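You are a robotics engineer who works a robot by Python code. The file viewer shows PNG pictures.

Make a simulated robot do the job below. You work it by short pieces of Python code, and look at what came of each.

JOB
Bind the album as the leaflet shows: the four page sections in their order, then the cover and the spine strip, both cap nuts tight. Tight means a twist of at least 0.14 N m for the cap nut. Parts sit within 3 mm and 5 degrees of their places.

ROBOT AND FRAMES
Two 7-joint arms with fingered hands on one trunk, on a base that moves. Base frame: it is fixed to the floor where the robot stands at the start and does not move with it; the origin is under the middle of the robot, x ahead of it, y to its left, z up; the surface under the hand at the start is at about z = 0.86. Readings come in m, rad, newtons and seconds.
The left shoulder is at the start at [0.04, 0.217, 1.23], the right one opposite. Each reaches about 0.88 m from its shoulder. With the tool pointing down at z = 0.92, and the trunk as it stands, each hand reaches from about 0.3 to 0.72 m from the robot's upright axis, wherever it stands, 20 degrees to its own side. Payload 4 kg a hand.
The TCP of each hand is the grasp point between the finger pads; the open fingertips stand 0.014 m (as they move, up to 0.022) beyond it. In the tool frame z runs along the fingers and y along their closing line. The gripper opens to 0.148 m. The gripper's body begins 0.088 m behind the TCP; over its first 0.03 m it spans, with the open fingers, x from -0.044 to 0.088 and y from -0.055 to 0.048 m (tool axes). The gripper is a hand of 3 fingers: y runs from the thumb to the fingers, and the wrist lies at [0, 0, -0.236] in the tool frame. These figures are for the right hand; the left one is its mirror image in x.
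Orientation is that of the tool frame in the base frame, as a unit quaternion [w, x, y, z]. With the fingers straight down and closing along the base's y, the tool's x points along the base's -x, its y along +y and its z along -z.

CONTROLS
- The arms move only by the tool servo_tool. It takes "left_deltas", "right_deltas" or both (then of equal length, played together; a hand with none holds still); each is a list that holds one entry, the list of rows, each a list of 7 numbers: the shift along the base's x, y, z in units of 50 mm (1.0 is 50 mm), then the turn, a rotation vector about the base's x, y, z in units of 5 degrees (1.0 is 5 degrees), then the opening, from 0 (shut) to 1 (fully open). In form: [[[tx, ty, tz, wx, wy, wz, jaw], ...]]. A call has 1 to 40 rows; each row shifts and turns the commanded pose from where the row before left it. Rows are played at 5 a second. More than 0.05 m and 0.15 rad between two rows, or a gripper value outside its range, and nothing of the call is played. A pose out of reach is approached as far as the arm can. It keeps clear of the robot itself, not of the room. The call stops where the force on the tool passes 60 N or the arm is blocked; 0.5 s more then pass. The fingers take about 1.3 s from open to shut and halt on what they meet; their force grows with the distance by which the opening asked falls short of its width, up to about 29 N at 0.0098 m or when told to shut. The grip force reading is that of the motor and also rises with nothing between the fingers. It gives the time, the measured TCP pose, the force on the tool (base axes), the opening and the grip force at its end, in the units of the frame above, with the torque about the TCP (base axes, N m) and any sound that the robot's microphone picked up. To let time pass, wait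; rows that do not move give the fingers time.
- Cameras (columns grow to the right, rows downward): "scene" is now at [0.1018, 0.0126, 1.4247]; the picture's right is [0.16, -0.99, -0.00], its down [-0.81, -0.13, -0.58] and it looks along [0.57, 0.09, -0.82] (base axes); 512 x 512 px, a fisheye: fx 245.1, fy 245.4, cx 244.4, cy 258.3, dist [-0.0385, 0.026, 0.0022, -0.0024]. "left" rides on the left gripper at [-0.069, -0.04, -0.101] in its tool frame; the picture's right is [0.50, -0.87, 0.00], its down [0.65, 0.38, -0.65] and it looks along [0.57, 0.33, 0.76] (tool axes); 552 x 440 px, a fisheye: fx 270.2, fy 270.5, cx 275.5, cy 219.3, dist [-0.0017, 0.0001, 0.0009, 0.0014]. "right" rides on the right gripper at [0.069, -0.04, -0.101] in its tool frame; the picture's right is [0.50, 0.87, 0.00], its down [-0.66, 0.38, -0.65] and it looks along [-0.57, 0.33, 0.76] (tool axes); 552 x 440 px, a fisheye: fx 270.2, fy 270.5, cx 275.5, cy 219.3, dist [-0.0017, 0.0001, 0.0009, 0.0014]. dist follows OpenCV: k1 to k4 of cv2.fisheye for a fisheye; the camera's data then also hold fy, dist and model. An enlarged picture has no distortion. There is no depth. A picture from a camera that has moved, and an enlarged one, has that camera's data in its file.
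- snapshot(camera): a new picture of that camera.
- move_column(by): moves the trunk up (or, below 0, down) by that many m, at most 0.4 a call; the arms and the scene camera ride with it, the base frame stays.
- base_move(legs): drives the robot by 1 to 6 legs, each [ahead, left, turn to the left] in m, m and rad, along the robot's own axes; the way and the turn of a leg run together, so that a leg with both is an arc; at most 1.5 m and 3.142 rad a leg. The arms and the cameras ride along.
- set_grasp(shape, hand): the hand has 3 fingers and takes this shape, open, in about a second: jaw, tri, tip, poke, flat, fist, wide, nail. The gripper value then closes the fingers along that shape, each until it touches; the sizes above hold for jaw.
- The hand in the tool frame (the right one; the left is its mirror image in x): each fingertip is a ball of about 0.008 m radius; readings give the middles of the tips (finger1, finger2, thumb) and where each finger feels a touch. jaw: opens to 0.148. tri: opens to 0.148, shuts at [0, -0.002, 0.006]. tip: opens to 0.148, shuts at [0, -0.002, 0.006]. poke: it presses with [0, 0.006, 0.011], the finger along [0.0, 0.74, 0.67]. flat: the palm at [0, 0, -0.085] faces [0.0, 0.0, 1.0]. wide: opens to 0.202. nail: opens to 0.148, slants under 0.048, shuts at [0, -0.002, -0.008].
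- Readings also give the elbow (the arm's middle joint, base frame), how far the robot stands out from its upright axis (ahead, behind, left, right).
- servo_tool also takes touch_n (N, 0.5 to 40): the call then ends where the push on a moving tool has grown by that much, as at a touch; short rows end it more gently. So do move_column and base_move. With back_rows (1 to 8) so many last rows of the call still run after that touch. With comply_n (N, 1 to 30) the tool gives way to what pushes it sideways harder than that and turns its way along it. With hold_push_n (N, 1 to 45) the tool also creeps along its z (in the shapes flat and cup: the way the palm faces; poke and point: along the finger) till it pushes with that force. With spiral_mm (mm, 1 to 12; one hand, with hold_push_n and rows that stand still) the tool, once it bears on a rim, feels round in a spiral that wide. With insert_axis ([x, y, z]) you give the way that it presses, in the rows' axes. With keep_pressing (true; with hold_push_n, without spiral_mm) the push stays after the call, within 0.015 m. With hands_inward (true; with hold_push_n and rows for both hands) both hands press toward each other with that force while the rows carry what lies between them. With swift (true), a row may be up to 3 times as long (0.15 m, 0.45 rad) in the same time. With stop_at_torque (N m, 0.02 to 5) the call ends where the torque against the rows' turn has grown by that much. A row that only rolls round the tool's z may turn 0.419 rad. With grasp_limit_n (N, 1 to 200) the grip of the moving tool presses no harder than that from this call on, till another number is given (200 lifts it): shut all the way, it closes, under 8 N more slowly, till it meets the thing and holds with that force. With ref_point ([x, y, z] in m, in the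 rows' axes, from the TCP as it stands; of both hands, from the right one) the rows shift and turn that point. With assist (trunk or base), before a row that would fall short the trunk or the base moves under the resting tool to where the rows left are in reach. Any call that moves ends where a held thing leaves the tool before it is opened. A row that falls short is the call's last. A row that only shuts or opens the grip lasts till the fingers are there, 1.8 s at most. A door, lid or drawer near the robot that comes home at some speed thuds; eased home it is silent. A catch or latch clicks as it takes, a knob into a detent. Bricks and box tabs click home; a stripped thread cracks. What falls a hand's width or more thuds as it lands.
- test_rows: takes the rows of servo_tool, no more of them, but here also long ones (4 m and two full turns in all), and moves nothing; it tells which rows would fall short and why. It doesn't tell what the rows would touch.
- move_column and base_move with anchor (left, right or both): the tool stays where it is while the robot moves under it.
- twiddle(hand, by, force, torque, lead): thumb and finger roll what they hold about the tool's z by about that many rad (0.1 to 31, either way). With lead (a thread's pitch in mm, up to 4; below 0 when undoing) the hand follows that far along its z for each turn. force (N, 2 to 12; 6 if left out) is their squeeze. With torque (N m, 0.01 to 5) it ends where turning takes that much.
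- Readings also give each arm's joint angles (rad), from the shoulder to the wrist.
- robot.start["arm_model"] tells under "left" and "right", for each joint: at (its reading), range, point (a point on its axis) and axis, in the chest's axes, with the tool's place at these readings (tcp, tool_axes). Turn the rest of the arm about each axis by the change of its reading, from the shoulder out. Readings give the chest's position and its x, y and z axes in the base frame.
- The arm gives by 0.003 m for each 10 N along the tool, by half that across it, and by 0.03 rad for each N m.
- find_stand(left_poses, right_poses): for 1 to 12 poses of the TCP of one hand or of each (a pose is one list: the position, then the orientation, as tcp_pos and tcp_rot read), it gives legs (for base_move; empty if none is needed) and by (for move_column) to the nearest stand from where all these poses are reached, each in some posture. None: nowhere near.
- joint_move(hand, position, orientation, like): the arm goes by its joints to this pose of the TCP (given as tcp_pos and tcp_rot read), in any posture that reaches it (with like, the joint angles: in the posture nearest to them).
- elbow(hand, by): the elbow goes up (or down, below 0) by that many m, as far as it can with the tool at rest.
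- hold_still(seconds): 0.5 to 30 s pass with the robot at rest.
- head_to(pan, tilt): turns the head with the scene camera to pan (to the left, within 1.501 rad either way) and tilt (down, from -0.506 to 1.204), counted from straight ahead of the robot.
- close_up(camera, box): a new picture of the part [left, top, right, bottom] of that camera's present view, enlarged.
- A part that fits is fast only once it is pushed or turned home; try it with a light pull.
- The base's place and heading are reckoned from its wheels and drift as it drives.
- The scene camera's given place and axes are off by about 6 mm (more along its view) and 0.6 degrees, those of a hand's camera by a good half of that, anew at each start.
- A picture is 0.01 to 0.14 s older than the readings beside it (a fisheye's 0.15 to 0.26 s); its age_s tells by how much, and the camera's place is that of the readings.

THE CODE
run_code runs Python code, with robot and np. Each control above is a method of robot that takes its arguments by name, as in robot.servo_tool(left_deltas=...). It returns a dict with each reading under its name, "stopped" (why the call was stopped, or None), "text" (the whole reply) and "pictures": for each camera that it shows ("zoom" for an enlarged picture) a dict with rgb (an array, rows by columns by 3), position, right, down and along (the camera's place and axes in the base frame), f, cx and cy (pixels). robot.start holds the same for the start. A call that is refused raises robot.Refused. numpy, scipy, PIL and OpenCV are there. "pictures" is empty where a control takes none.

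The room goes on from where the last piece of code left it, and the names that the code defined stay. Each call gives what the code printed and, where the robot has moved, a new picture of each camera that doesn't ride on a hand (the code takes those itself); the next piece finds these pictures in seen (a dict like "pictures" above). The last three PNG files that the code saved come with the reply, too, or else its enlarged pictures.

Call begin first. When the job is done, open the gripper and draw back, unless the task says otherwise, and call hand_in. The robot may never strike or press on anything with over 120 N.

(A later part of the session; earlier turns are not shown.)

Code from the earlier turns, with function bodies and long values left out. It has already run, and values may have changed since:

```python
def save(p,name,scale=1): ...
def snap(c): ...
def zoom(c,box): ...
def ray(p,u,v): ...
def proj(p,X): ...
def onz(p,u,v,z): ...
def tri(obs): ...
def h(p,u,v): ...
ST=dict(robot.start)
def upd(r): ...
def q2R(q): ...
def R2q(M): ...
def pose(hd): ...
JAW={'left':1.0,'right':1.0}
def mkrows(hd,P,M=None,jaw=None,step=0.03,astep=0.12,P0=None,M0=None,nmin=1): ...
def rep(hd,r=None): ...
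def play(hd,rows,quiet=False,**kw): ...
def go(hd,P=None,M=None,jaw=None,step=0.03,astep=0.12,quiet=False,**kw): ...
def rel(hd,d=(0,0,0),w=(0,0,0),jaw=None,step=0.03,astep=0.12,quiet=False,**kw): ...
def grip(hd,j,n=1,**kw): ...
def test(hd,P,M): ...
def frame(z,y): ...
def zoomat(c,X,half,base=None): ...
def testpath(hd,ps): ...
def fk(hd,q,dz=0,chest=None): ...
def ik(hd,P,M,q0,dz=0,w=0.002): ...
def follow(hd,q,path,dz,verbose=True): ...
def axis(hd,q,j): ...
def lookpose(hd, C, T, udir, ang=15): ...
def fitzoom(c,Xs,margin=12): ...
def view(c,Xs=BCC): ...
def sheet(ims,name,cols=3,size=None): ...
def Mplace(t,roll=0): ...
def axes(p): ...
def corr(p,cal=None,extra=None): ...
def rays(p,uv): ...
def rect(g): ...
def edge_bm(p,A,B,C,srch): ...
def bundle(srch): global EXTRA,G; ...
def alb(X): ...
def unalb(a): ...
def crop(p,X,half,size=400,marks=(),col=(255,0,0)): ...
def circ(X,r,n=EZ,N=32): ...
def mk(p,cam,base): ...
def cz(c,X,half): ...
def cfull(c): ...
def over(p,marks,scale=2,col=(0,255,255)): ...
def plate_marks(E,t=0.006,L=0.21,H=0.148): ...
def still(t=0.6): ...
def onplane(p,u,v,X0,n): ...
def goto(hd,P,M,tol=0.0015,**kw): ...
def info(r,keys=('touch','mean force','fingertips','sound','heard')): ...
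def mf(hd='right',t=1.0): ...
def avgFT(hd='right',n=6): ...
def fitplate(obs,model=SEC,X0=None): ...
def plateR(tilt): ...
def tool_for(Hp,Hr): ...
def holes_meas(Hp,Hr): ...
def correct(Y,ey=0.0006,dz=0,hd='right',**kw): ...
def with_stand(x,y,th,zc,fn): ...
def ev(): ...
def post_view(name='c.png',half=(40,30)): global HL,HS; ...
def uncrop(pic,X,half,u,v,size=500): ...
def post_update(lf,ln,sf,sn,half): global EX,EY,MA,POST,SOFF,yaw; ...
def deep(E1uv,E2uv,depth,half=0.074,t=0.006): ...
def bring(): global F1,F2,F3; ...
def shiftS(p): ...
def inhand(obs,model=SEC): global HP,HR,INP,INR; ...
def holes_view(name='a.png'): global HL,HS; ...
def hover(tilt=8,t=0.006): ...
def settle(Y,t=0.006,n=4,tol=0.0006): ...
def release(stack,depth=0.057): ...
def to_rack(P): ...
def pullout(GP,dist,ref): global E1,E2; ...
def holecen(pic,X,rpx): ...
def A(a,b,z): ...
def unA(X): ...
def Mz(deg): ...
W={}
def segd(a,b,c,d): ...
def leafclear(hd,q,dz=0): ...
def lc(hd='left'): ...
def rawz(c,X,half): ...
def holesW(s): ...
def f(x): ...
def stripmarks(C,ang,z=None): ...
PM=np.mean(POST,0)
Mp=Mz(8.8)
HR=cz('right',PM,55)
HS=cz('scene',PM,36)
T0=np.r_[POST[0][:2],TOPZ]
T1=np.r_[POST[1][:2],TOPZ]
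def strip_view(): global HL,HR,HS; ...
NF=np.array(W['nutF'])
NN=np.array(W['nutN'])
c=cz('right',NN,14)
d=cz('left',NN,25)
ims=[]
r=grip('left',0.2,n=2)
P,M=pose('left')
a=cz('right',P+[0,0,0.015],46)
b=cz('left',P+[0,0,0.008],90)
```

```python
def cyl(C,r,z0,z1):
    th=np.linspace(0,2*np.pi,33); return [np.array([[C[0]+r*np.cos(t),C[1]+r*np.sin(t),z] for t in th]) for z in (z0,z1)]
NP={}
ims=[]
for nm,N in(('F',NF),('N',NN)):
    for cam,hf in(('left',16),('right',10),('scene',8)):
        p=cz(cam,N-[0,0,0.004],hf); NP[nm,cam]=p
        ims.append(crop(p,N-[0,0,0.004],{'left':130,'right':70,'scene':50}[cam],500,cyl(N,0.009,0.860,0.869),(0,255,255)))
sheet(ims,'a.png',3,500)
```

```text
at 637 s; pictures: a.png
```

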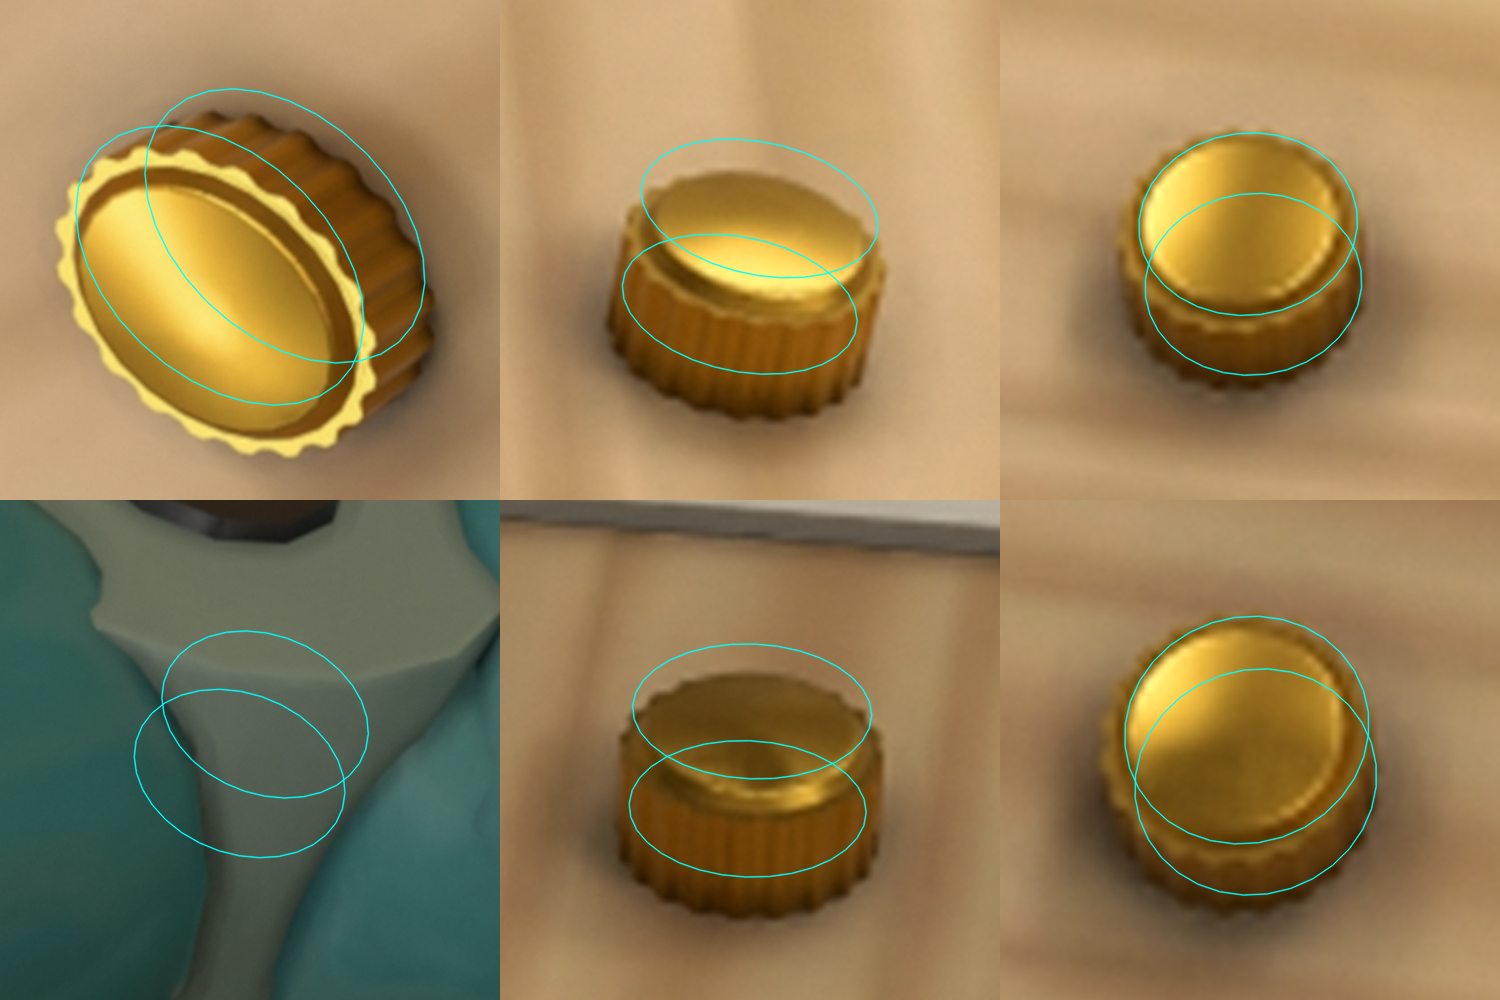

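```python
print(robot.start['arm_model']['right']['range'])
q0=np.array([1.78,0.57,-1.32,1.91,-2.15,2.34,2.11])
def trial():
    for yw in (0,30):
        q=q0.copy()
        q,e=ik('right',np.array([0.4,-0.1,1.05]),Mz(yw),q,0)
        for P in ([0.45,0.1,0.95],[0.4795,0.2161,0.874],[0.3454,0.2014,0.874],[0.382,0.106,0.908],[0.303,0.093,0.908]):
            q,e=ik('right',np.array(P),Mz(yw),q,0); print('  ',yw,P,np.round(q,2),'%.4f'%e,np.round(fk('right',q,0)[2][3],3))
for th in (10,20,30):
    print('heading',th); with_stand(-0.029,0.0475,th,1.328,trial)
```

```text
[[-1.15192, 2.96706], [-0.40143, 2.56563], [-2.56563, 2.56563], [0.03491, 2.51327], [-2.86234, 2.86234], [-2.86234, 2.86234], [-3.00197, 3.00197]]
heading 10
   0 [0.45, 0.1, 0.95] [ 1.19  0.28 -1.47  1.55 -2.54  1.89  2.4 ] 0.0000 [ 0.385 -0.172  1.2  ]
   0 [0.4795, 0.2161, 0.874] [ 1.11 -0.16 -1.46  0.8  -2.52  1.66  2.22] 0.0001 [ 0.343 -0.019  1.174]
   0 [0.3454, 0.2014, 0.874] [ 1.01 -0.   -1.56  1.47 -2.71  1.85  2.64] 0.0000 [ 0.343 -0.077  1.137]
   0 [0.382, 0.106, 0.908] [ 1.08  0.27 -1.53  1.72 -2.65  1.89  2.59] 0.0000 [ 0.369 -0.172  1.162]
   0 [0.303, 0.093, 0.908] [ 1.03  0.29 -1.59  1.99 -2.76  1.98  2.78] 0.0000 [ 0.359 -0.181  1.145]
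   30 [0.45, 0.1, 0.95] [ 1.24  0.28 -1.55  1.55 -2.45  1.81  1.94] 0.0000 [ 0.391 -0.172  1.215]
   30 [0.4795, 0.2161, 0.874] [ 1.14 -0.15 -1.54  0.8  -2.43  1.61  1.73] 0.0001 [ 0.347 -0.019  1.182]
   30 [0.3454, 0.2014, 0.874] [ 1.06 -0.   -1.62  1.47 -2.63  1.78  2.18] 0.0000 [ 0.35  -0.075  1.15 ]
   30 [0.382, 0.106, 0.908] [ 1.13  0.27 -1.59  1.72 -2.58  1.81  2.12] 0.0000 [ 0.375 -0.171  1.176]
   30 [0.303, 0.093, 0.908] [ 1.08  0.29 -1.65  1.99 -2.7   1.91  2.33] 0.0000 [ 0.367 -0.179  1.159]
heading 20
   0 [0.45, 0.1, 0.95] [ 1.18  0.5  -1.47  1.73 -2.51  1.86  2.55] 0.0000 [ 0.421 -0.177  1.205]
   0 [0.4795, 0.2161, 0.874] [ 1.11  0.11 -1.47  1.09 -2.51  1.68  2.4 ] 0.0000 [ 0.391 -0.042  1.169]
   0 [0.3454, 0.2014, 0.874] [ 1.02  0.19 -1.55  1.63 -2.7   1.84  2.79] 0.0000 [ 0.383 -0.074  1.139]
   0 [0.382, 0.106, 0.908] [ 1.07  0.47 -1.52  1.87 -2.64  1.86  2.73] 0.0000 [ 0.405 -0.171  1.167]
   0 [0.303, 0.093, 0.908] [ 1.01  0.45 -1.58  2.11 -2.77  1.96  2.93] 0.0000 [ 0.396 -0.171  1.149]
   30 [0.45, 0.1, 0.95] [ 1.22  0.5  -1.54  1.73 -2.45  1.8   2.07] 0.0000 [ 0.425 -0.177  1.218]
   30 [0.4795, 0.2161, 0.874] [ 1.14  0.11 -1.53  1.09 -2.44  1.63  1.91] 0.0000 [ 0.395 -0.041  1.177]
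   30 [0.3454, 0.2014, 0.874] [ 1.05  0.19 -1.6   1.63 -2.64  1.78  2.31] 0.0000 [ 0.389 -0.072  1.15 ]
   30 [0.382, 0.106, 0.908] [ 1.11  0.47 -1.58  1.87 -2.59  1.8   2.26] 0.0000 [ 0.411 -0.17   1.179]
   30 [0.303, 0.093, 0.908] [ 1.06  0.45 -1.64  2.11 -2.72  1.9   2.46] 0.0000 [ 0.403 -0.168  1.161]
heading 30
   0 [0.45, 0.1, 0.95] [ 1.21  0.73 -1.54  1.89 -2.44  1.76  2.73] 0.0000 [ 0.457 -0.176  1.226]
   0 [0.4795, 0.2161, 0.874] [ 1.13  0.36 -1.54  1.32 -2.42  1.62  2.6 ] 0.0000 [ 0.436 -0.051  1.18 ]
   0 [0.3454, 0.2014, 0.874] [ 1.05  0.37 -1.6   1.78 -2.64  1.76  2.99] 0.0000 [ 0.426 -0.063  1.154]
   0 [0.382, 0.106, 0.908] [ 1.09  0.67 -1.58  2.01 -2.59  1.76  2.93] 0.0000 [ 0.445 -0.163  1.188]
   0 [0.303, 0.093, 0.908] [ 0.92  0.62 -1.5   2.24 -2.84  2.01  3.  ] 0.0000 [ 0.422 -0.16   1.141]
   30 [0.45, 0.1, 0.95] [ 1.23  0.73 -1.57  1.89 -2.41  1.73  2.22] 0.0000 [ 0.459 -0.176  1.232]
   30 [0.4795, 0.2161, 0.874] [ 1.14  0.36 -1.57  1.32 -2.4   1.59  2.1 ] 0.0000 [ 0.438 -0.05   1.184]
   30 [0.3454, 0.2014, 0.874] [ 1.07  0.37 -1.62  1.78 -2.61  1.74  2.48] 0.0000 [ 0.428 -0.061  1.159]
   30 [0.382, 0.106, 0.908] [ 1.11  0.67 -1.61  2.01 -2.57  1.73  2.42] 0.0000 [ 0.447 -0.161  1.193]
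   30 [0.303, 0.093, 0.908] [ 1.06  0.62 -1.67  2.24 -2.73  1.85  2.64] 0.0000 [ 0.44  -0.149  1.172]
at 637 s; pictures: none, as the robot has not moved
```

```python
testpath('left',[((0.42,0.08,1.22),Mz(20)),((0.39,0.24,1.26),Mz(30))])
r=go('left',(0.42,0.08,1.22),Mz(20)); r=go('left',(0.39,0.24,1.26),Mz(30)); lc()
P,M=pose('right')
testpath('right',[((0.42,-0.40,1.2),M)])
r=go('right',(0.42,-0.40,1.2),M,jaw=0.3); print(ST['right_joint angles'],ST['right_elbow'])
q,e=ik('right',np.array([0.42,-0.40,1.17]),Mz(0),q0,0); print(q,e)
```

```text
4 every row is in reach
left fingertips at the last pose, as now bent (base frame): [[0.403, 0.258, 1.269], [0.368, 0.238, 1.269], [0.402, 0.219, 1.269]]
left t=638.7 p [0.419  0.0779 1.2216] z [-0.0039 -0.0007 -1.    ] y [-0.3389  0.9408  0.0007] F [-0.2, -0.9, 0.5] T [0.0, -0.03, 0.02] w 0.0294 gf 0.1 
left t=641.2 p [0.3921 0.2394 1.2604] z [ 0.0005 -0.0019 -1.    ] y [-0.5003  0.8659 -0.0019] F [-0.2, 0.0, 0.6] T [0.02, 0.0, -0.05] w 0.0294 gf 0.1 
  clear upper/fore/hand [0.357, 0.368, 0.142] elbow [0.2835, 0.5002, 1.4809] [2.396, 1.031, -2.025, 2.15, -1.721, 1.934, -0.389]
2 right hand would fall short: row 2 (row 2: joint 6 at its end (1 is at the shoulder); short by 0.126 m and 0.0 rad; no clear posture reaches the last pose from here; it does with the base 0.1 m ahead and 0.0 to the left and the trunk moved by -0.15; with assist the robot looks for a place from which the rows are in reach)
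right fingertips at the last pose, as now bent (base frame): [[0.477, -0.393, 1.243], [0.422, -0.385, 1.128], [0.35, -0.411, 1.232]]
right t=643.2 p [ 0.4198 -0.283   1.1639] z [-0.1543  0.9777  0.1422] y [ 0.886   0.2006 -0.4181] F [-0.3, 0.7, -0.8] T [-0.01, 0.0, 0.0] w 0.0425 gf 0.1 
    right hand out of reach, approached as far as the arm can: row 6 (row 6: joint 6 at its end (1 is at the shoulder); short by 0.016 m and 0.0 rad)
[1.237, 0.524, -1.562, 0.464, -1.836, -2.873, 1.44] [0.2112, -0.3985, 1.2219]
[ 1.7083  0.7989 -1.5632  1.4203 -2.2005  2.0856  1.2328] 3.976508676404358e-05
at 643 s; pictures: scene
```

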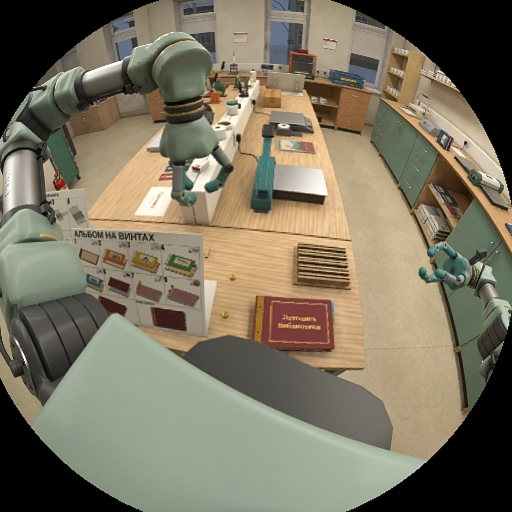

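```python
q,e=ik('right',np.array([0.42,-0.38,1.2]),Mz(0),q0,0)
try:
    r=upd(robot.joint_move(hand='right',position=[0.42,-0.38,1.2],orientation=list(map(float,R2q(Mz(0)))),like=list(map(float,q)))); rep('right',r); print(ST['right_joint angles'],ST['right_elbow'])
except robot.Refused as ex: print(ex)
```

```text
right t=651.2 p [ 0.4207 -0.3796  1.1991] z [-0.002  0.002 -1.   ] y [0.    1.    0.002] F [0.3, -0.6, -0.4] T [0.02, 0.01, -0.01] w 0.0435 gf 0.0 
[1.796, 0.782, -1.6, 1.466, -2.155, 2.122, 1.276] [0.1532, -0.4674, 1.393]
at 651 s; pictures: scene
```

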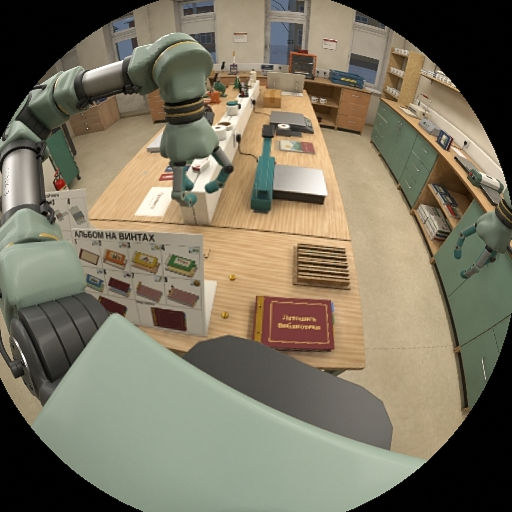

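```python
r=upd(robot.base_move(legs=[[0,0,0.3]])); print(r['stopped'],ST['robot x, y, heading'])
if not r['stopped']:
    r=upd(robot.base_move(legs=[[0,0,0.3]])); print(r['stopped'],ST['robot x, y, heading'])
r=upd(robot.head_to(pan=0.0,tilt=0.95)); still(); print(pose('left')[0],pose('right')[0],ST['chest position'])
p=cz('scene',(PM+NF)/2,70)
save(over(p,[NF,NN,T0,T1,np.array([W['lf_back'],W['lf_BR'],W['lf_TR']])]),'a.png')
```

```text
None [-0.0355, 0.0506, 0.048]
None [-0.0358, 0.0477, 0.345]
[0.2102 0.4477 1.2586] [ 0.5832 -0.0504  1.199 ] [-0.0309, 0.0507, 1.3305]
at 656 s; pictures: scene, a.png
```

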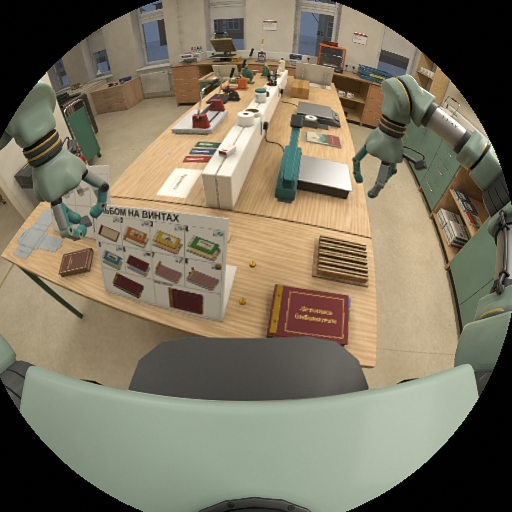

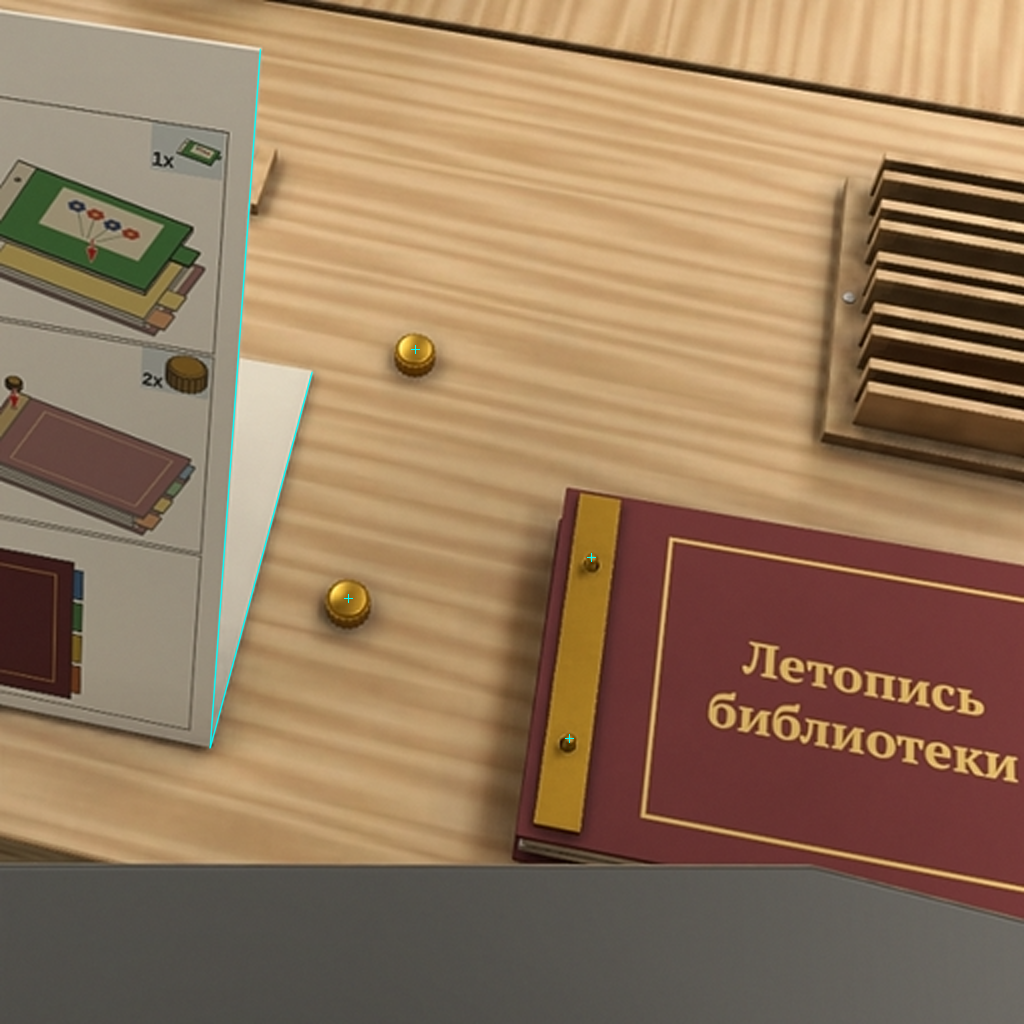

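```python
r=upd(robot.set_grasp(shape='tip',hand='right')); JAW['right']=1.0
Mn=Mz(30)
testpath('right',[((0.50,0.08,1.05),Mn),((0.48,0.14,0.93),Mn),((0.48,0.216,0.90),Mn),((0.48,0.216,0.874),Mn)])
r=go('right',(0.50,0.08,1.05),Mn,jaw=0.24); r=go('right',(0.485,0.15,0.93),Mn); lc('right'); mf('right')
a=cfull('right'); b=cz('scene',(0.46,0.2,1.0),80)
sheet([over(a,[NF,NN,T0,T1]),b],'a.png',2,800)
```

```text
5 every row is in reach
right fingertips at the last pose, as now bent (base frame): [[0.399, 0.217, 0.869], [0.521, 0.287, 0.868], [0.52, 0.146, 0.869]]
right t=660.2 p [0.4996 0.0805 1.0512] z [-0.0044  0.0009 -1.    ] y [-0.5041  0.8637  0.003 ] F [-1.1, -0.8, 0.4] T [0.02, 0.0, -0.01] w 0.0348 gf 0.0 
right t=661.8 p [0.4841 0.1498 0.932 ] z [ 0.0039  0.001  -1.    ] y [-0.4931  0.87   -0.001 ] F [0.8, 0.2, 0.3] T [-0.03, 0.03, -0.06] w 0.0348 gf 0.1 
  clear upper/fore/hand [0.387, 0.133, 0.125] elbow [0.4213, -0.1218, 1.2111] [1.223, 0.354, -1.539, 1.459, -2.426, 1.737, 1.983]
right meanF [0.15, 0.04, 0.22] T [-0.03, 0.02, 0.0] tips [[0.0225, 0.014, 0.0062], [-0.0217, 0.0128, 0.0059], [-0.0004, -0.026, 0.0061]] touch None w 0.0348 gf 0.0
at 663 s; pictures: scene, a.png
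```

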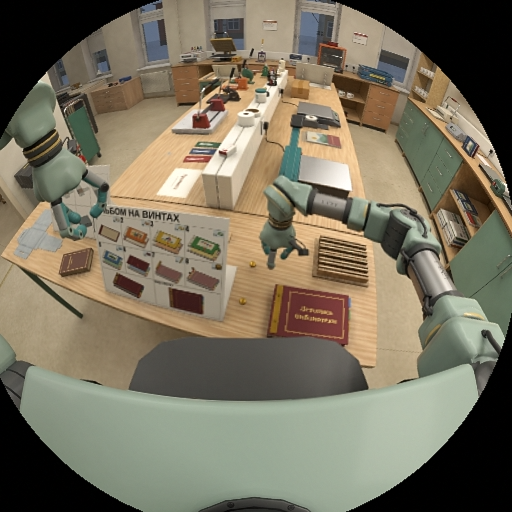

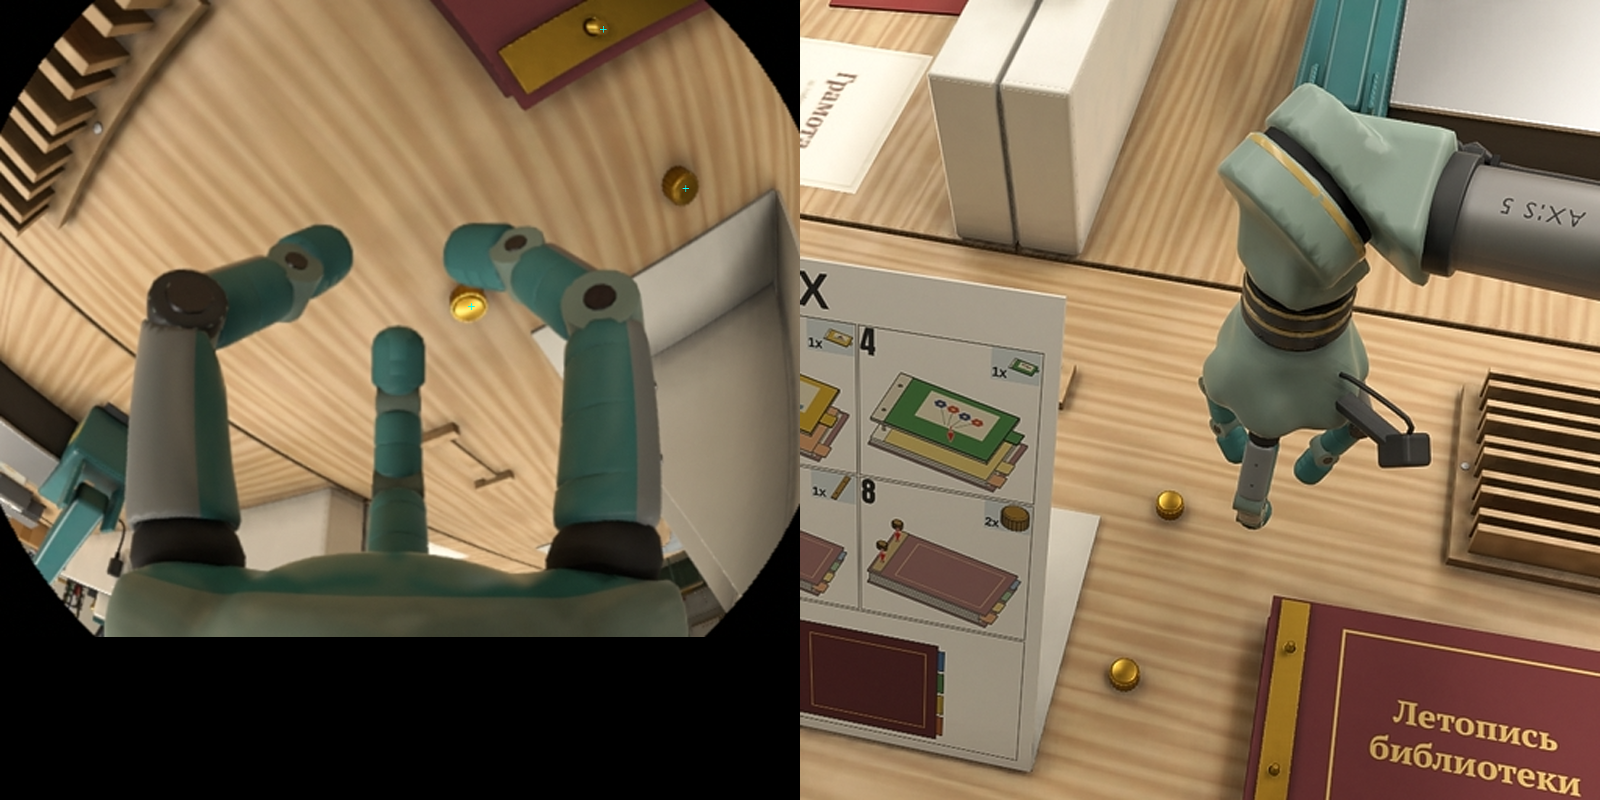

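```python
r=go('right',(0.4795,0.19,0.90),Mn,step=0.015); r=go('right',(0.4795,0.2161,0.895),Mn,step=0.01,touch_n=3); lc('right'); mf('right')
def nut_view(N,z0=0.860,name='a.png'):
    global HR,HS
    still(); P,M=pose('right'); print('tcp',P)
    HR=cz('right',np.r_[N[:2],z0+0.008],70); HS=cz('scene',(P+[0,0,0.12]),60)
    sheet([over(HR,cyl(N,0.010,z0,z0+0.009)+[np.r_[P[:2],z0+0.009]]),HS],name,2,800)
nut_view(NF)
```

```text
right t=664.0 p [0.4807 0.1911 0.8977] z [ 0.0016 -0.0058 -1.    ] y [-0.5019  0.8649 -0.0058] F [0.8, 0.1, -0.5] T [-0.03, 0.0, 0.01] w 0.0348 gf 0.1 
right t=665.4 p [0.4787 0.2169 0.8951] z [-0.0049  0.0028 -1.    ] y [-0.5024  0.8646  0.0049] F [0.7, 0.4, 0.8] T [0.0, 0.01, -0.02] w 0.0348 gf 0.0 
  clear upper/fore/hand [0.311, 0.074, 0.073] elbow [0.4012, -0.0504, 1.1921] [1.175, 0.15, -1.541, 1.182, -2.426, 1.665, 1.939]
right meanF [-0.17, 0.03, 0.03] T [0.01, -0.02, 0.01] tips [[0.0225, 0.014, 0.0062], [-0.0217, 0.0128, 0.0059], [-0.0004, -0.026, 0.0061]] touch None w 0.0348 gf 0.1
tcp [0.4789 0.2166 0.8952]
at 667 s; pictures: scene, a.png
```

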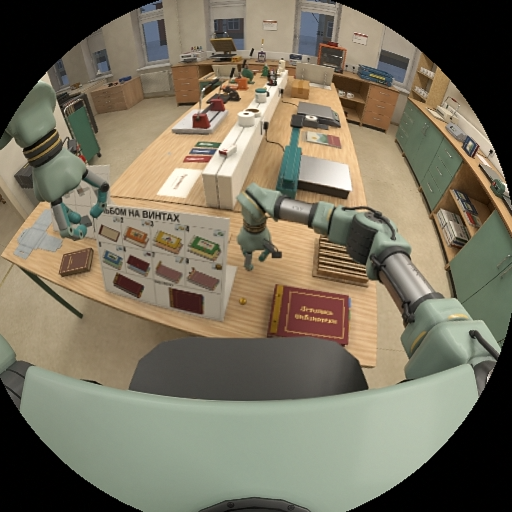

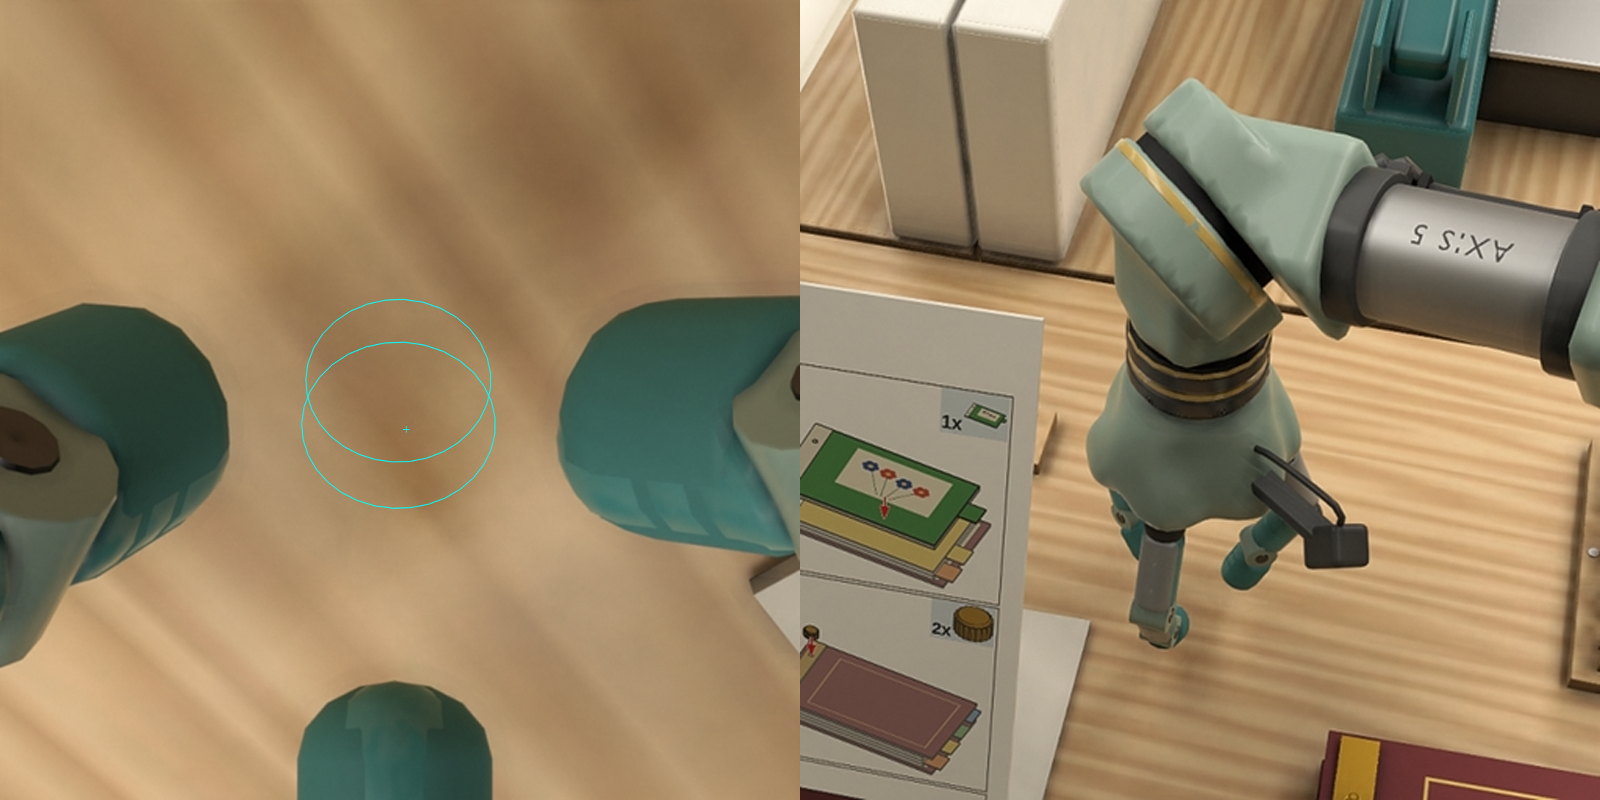

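```python
print(r['text'])
a=cfull('right'); b=cz('scene',(0.46,0.2,0.87),70); c=cfull('left')
save(a,'a.png',2); save(b,'b.png',2); save(c,'c.png',2)
```

```text
time_s: 665.4
left_tcp_pos: [0.2112, 0.4479, 1.2594]
left_tcp_rot: [0.001, -0.532, 0.847, -0.001]
left_force: [0.1, 0.3, -0.5]
left_wrist_torque: [0.02, -0.02, 0.02]
left_width: 0.0294
left_finger_force: 0.0
left_shape: nail
left_fingertips: [[-0.0197, 0.011, -0.0081], [0.0203, 0.011, -0.0089], [0.0002, -0.0225, -0.0076]]
left_joint angles: [2.417, 1.025, -2.051, 2.15, -1.705, 1.916, -0.386]
left_elbow: [-0.0251, 0.5977, 1.4831]
right_tcp_pos: [0.4787, 0.2169, 0.8951]
right_tcp_rot: [-0.002, -0.26, 0.965, 0.002]
right_force: [0.7, 0.4, 0.8]
right_wrist_torque: [0.0, 0.01, -0.02]
right_width: 0.0348
right_finger_force: 0.0
right_shape: tip
right_fingertips: [[0.0225, 0.014, 0.0062], [-0.0217, 0.0128, 0.0059], [-0.0004, -0.026, 0.0061]]
right_joint angles: [1.175, 0.15, -1.541, 1.182, -2.426, 1.665, 1.939]
right_elbow: [0.4012, -0.0504, 1.1921]
right joints allow a turn about the tool's z of: [1.222, -5.061]
trunk travel left (down, up): [-0.503, 0.003]
robot x, y, heading: [-0.0358, 0.0478, 0.345]
stands out: [0.599, 0.276, 0.591, 0.307]
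chest position: [-0.0302, 0.055, 1.3316]
chest axes: [[0.9422, 0.335, -0.0044], [-0.335, 0.9422, -0.0017], [0.0036, 0.003, 1.0]]
head pan, tilt: [0.0, 0.951]
at 667 s; pictures: a.png, b.png, c.png
```

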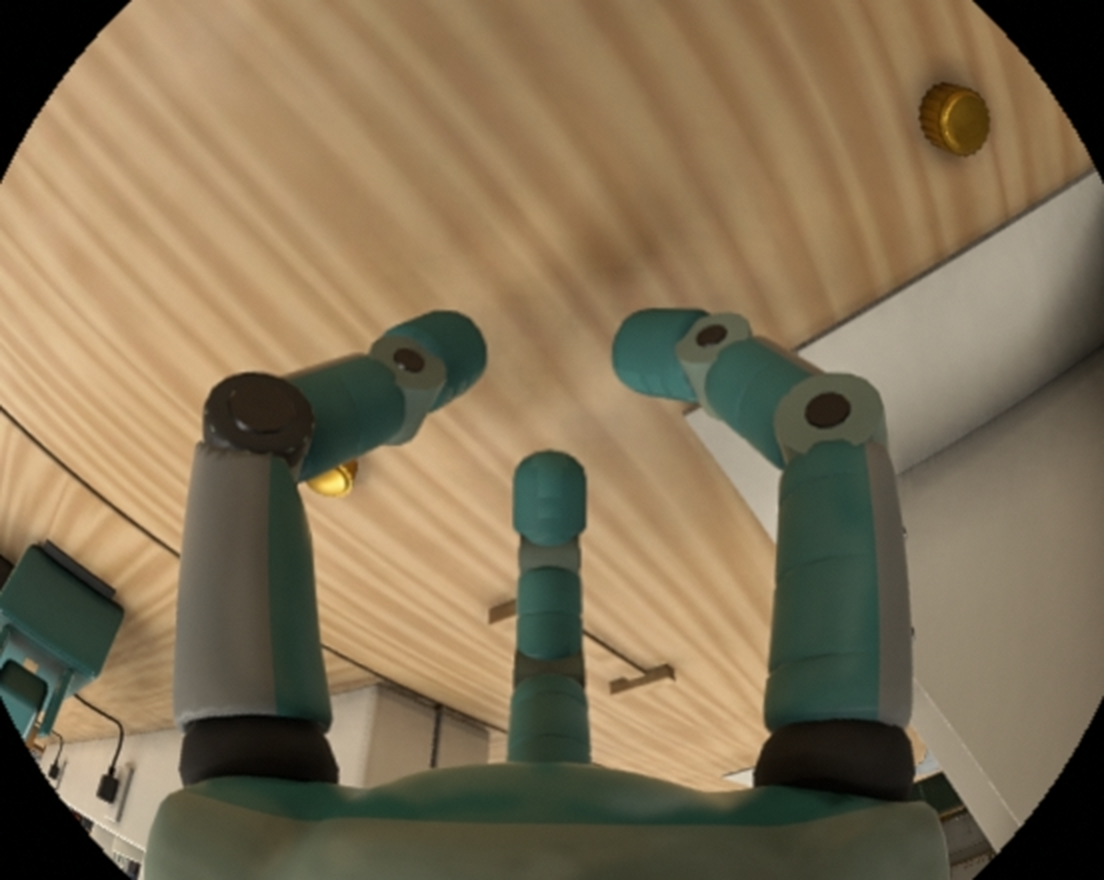

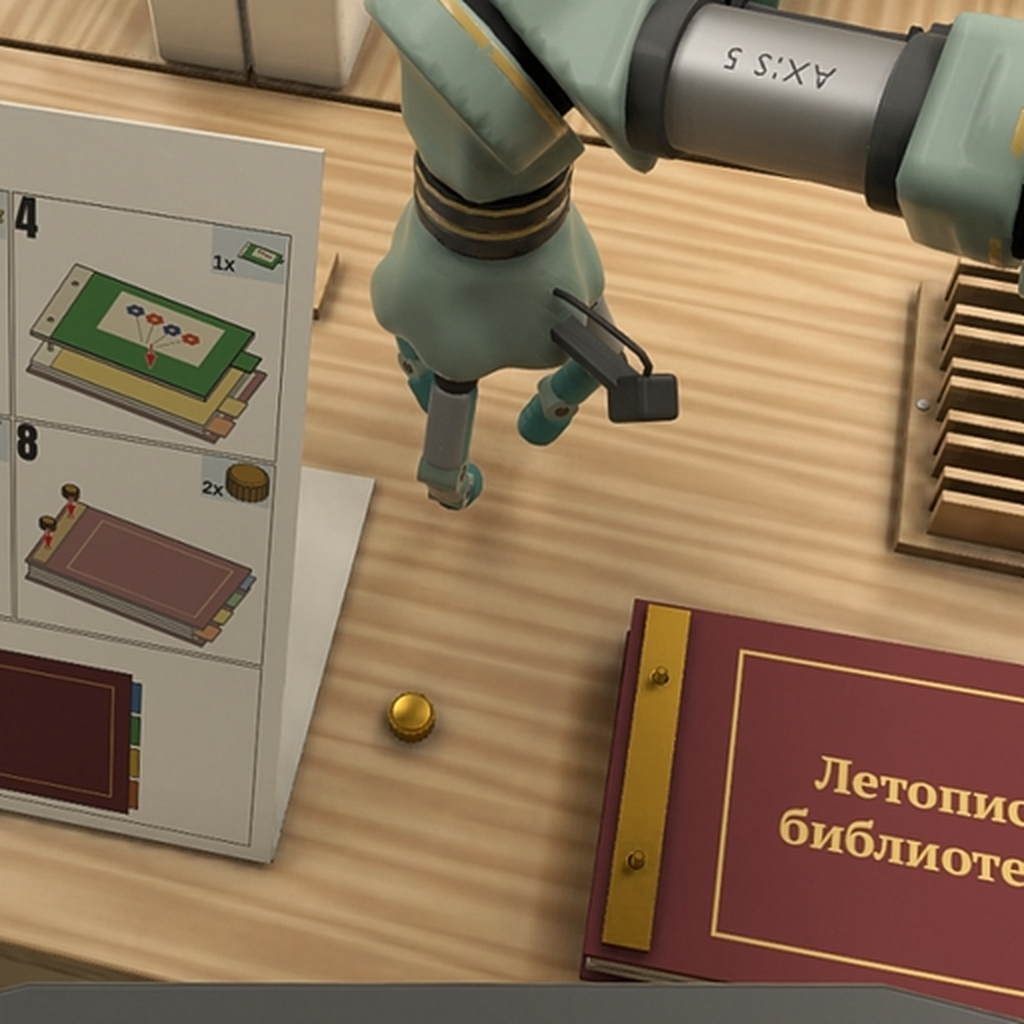

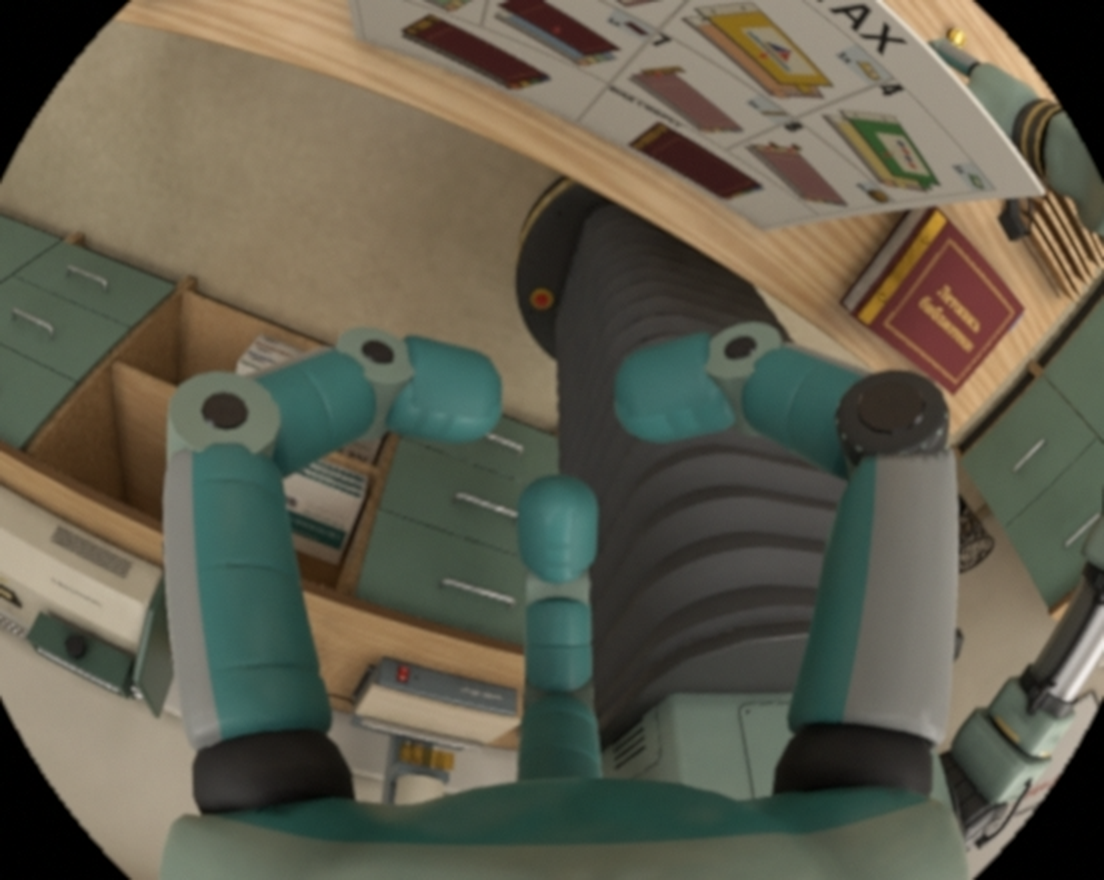

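```python
NF2=onz(*h(a,333,478),0.867); print(NF2)
r=go('right',(0.50,0.15,0.96),Mn,step=0.02); still()
p1=cz('right',NF2,20); p2=cz('scene',NF2,12); p3=cz('scene',(0.46,0.2,0.87),70)
sheet([over(p1,cyl(NF2,0.01,0.86,0.869)),over(p2,cyl(NF2,0.01,0.86,0.869)),over(p3,[NN,T0,T1])],'a.png',3,600)
```

```text
[0.572  0.2209 0.867 ]
right t=668.5 p [0.4995 0.1486 0.9602] z [-0.0015  0.0058 -1.    ] y [-0.4969  0.8678  0.0058] F [-0.5, -0.5, -0.6] T [-0.02, 0.01, 0.01] w 0.0348 gf 0.0
at 669 s; pictures: scene, a.png
```

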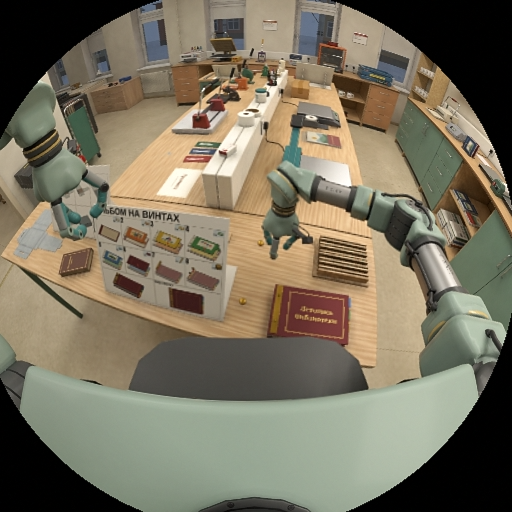

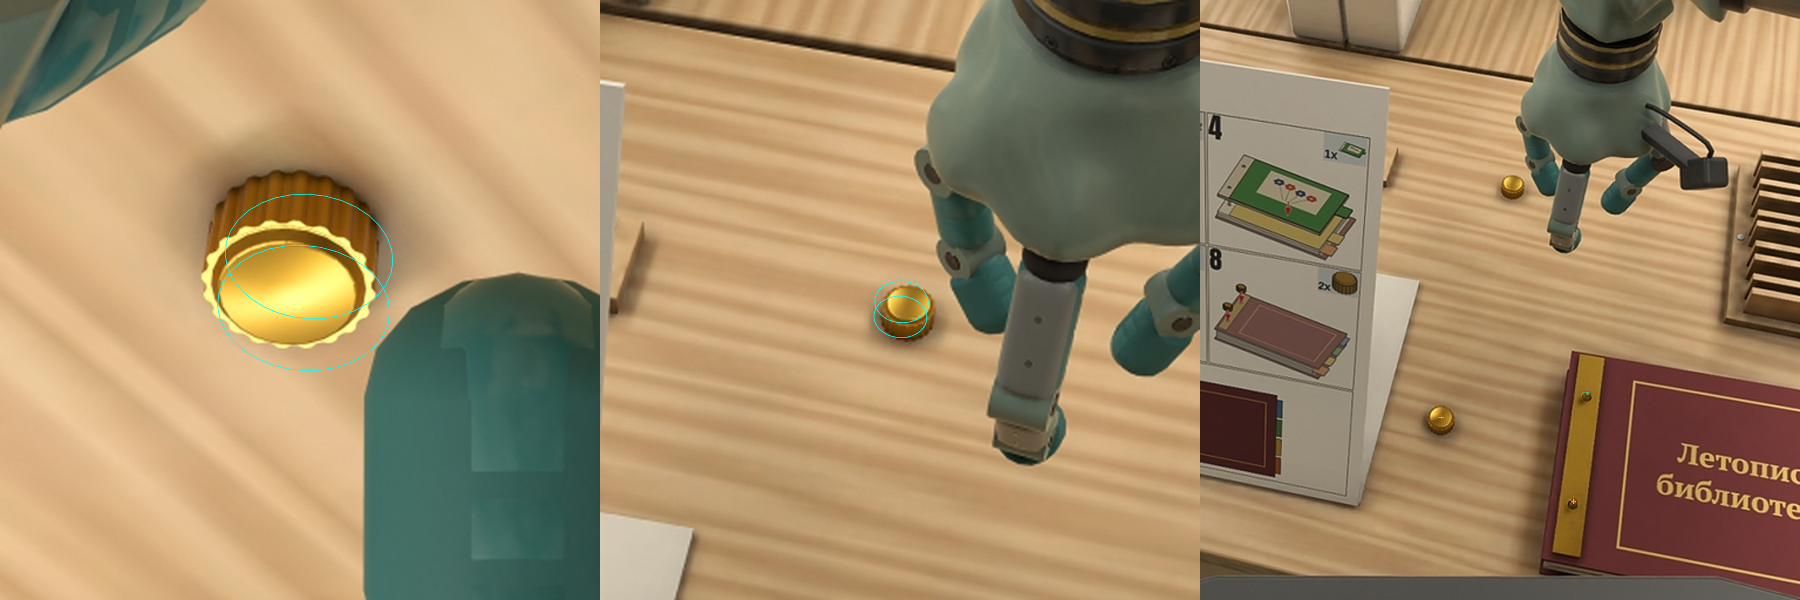

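```python
NF=np.array([0.571,0.218,0.869])
testpath('right',[((0.571,0.218,0.92),Mn),((0.571,0.218,0.872),Mn)])
for dz in (0,-0.05,-0.1):
    q,e=ik('right',np.array([0.571,0.218,0.872]),Mn,np.array(ST['right_joint angles']),dz); print(dz,q.round(2),e)
```

```text
2 right hand would fall short: row 2 (row 2: the arm is stretched; short by 0.011 m and 0.0 rad; the last pose is in reach with the trunk moved by -0.05 m; with assist the robot looks for a place from which the rows are in reach)
right fingertips at the last pose, as now bent (base frame): [[0.546, 0.218, 0.867], [0.584, 0.241, 0.867], [0.584, 0.197, 0.867]]
0 [ 1.19 -0.18 -1.44  0.21 -2.27  1.46  1.37] 0.00388682505948401
-0.05 [ 1.26 -0.04 -1.49  0.54 -2.3   1.62  1.5 ] 0.00014359483017620334
-0.1 [ 1.34  0.03 -1.51  0.72 -2.29  1.72  1.55] 8.297674132335508e-05
at 669 s; pictures: scene
```

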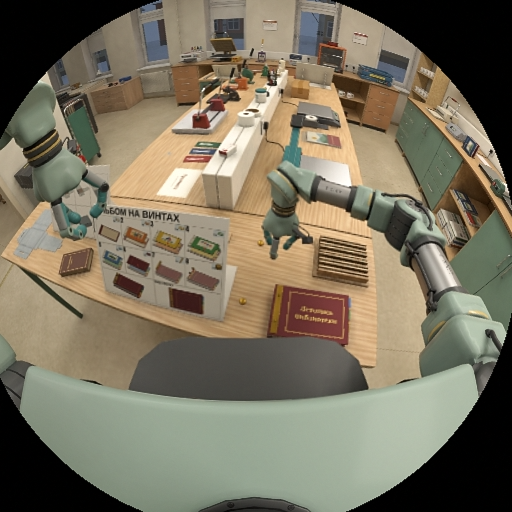

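```python
r=rel('right',(0,0,0.10)); r=upd(robot.move_column(by=-0.10)); print(r['stopped'],ST['chest position'],pose('left')[0],pose('right')[0])
testpath('right',[((0.571,0.218,0.92),Mn),((0.571,0.218,0.872),Mn)])
r=go('right',(0.571,0.218,0.94),Mn,step=0.02); r=go('right',(0.571,0.218,0.905),Mn,step=0.01); lc('right')
nut_view(NF)
```

```text
right t=670.3 p [0.5001 0.1493 1.0618] z [-0.001   0.0039 -1.    ] y [-0.4948  0.869   0.0039] F [0.9, 0.2, -0.1] T [-0.01, 0.02, -0.03] w 0.0348 gf 0.1 
None [-0.0308, 0.0522, 1.2314] [0.2105 0.4478 1.1614] [0.5002 0.1491 0.9618]
2 every row is in reach
right fingertips at the last pose, as now bent (base frame): [[0.546, 0.219, 0.865], [0.584, 0.241, 0.865], [0.584, 0.197, 0.865]]
right t=673.9 p [0.5717 0.2175 0.9397] z [ 0.0014  0.0025 -1.    ] y [-0.5019  0.8649  0.0014] F [0.0, 0.6, -0.6] T [0.02, -0.01, -0.01] w 0.0348 gf 0.0 
right t=675.8 p [0.5697 0.2184 0.9039] z [ 0.0016 -0.0058 -1.    ] y [-0.5003  0.8659 -0.0058] F [0.1, 0.5, -0.2] T [0.0, -0.02, 0.0] w 0.0348 gf 0.0 
  clear upper/fore/hand [0.275, 0.148, 0.155] elbow [0.4142, -0.0175, 1.1742] [1.408, 0.072, -1.541, 0.834, -2.265, 1.778, 1.6]
tcp [0.5699 0.2181 0.904 ]
at 676 s; pictures: scene, a.png
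```

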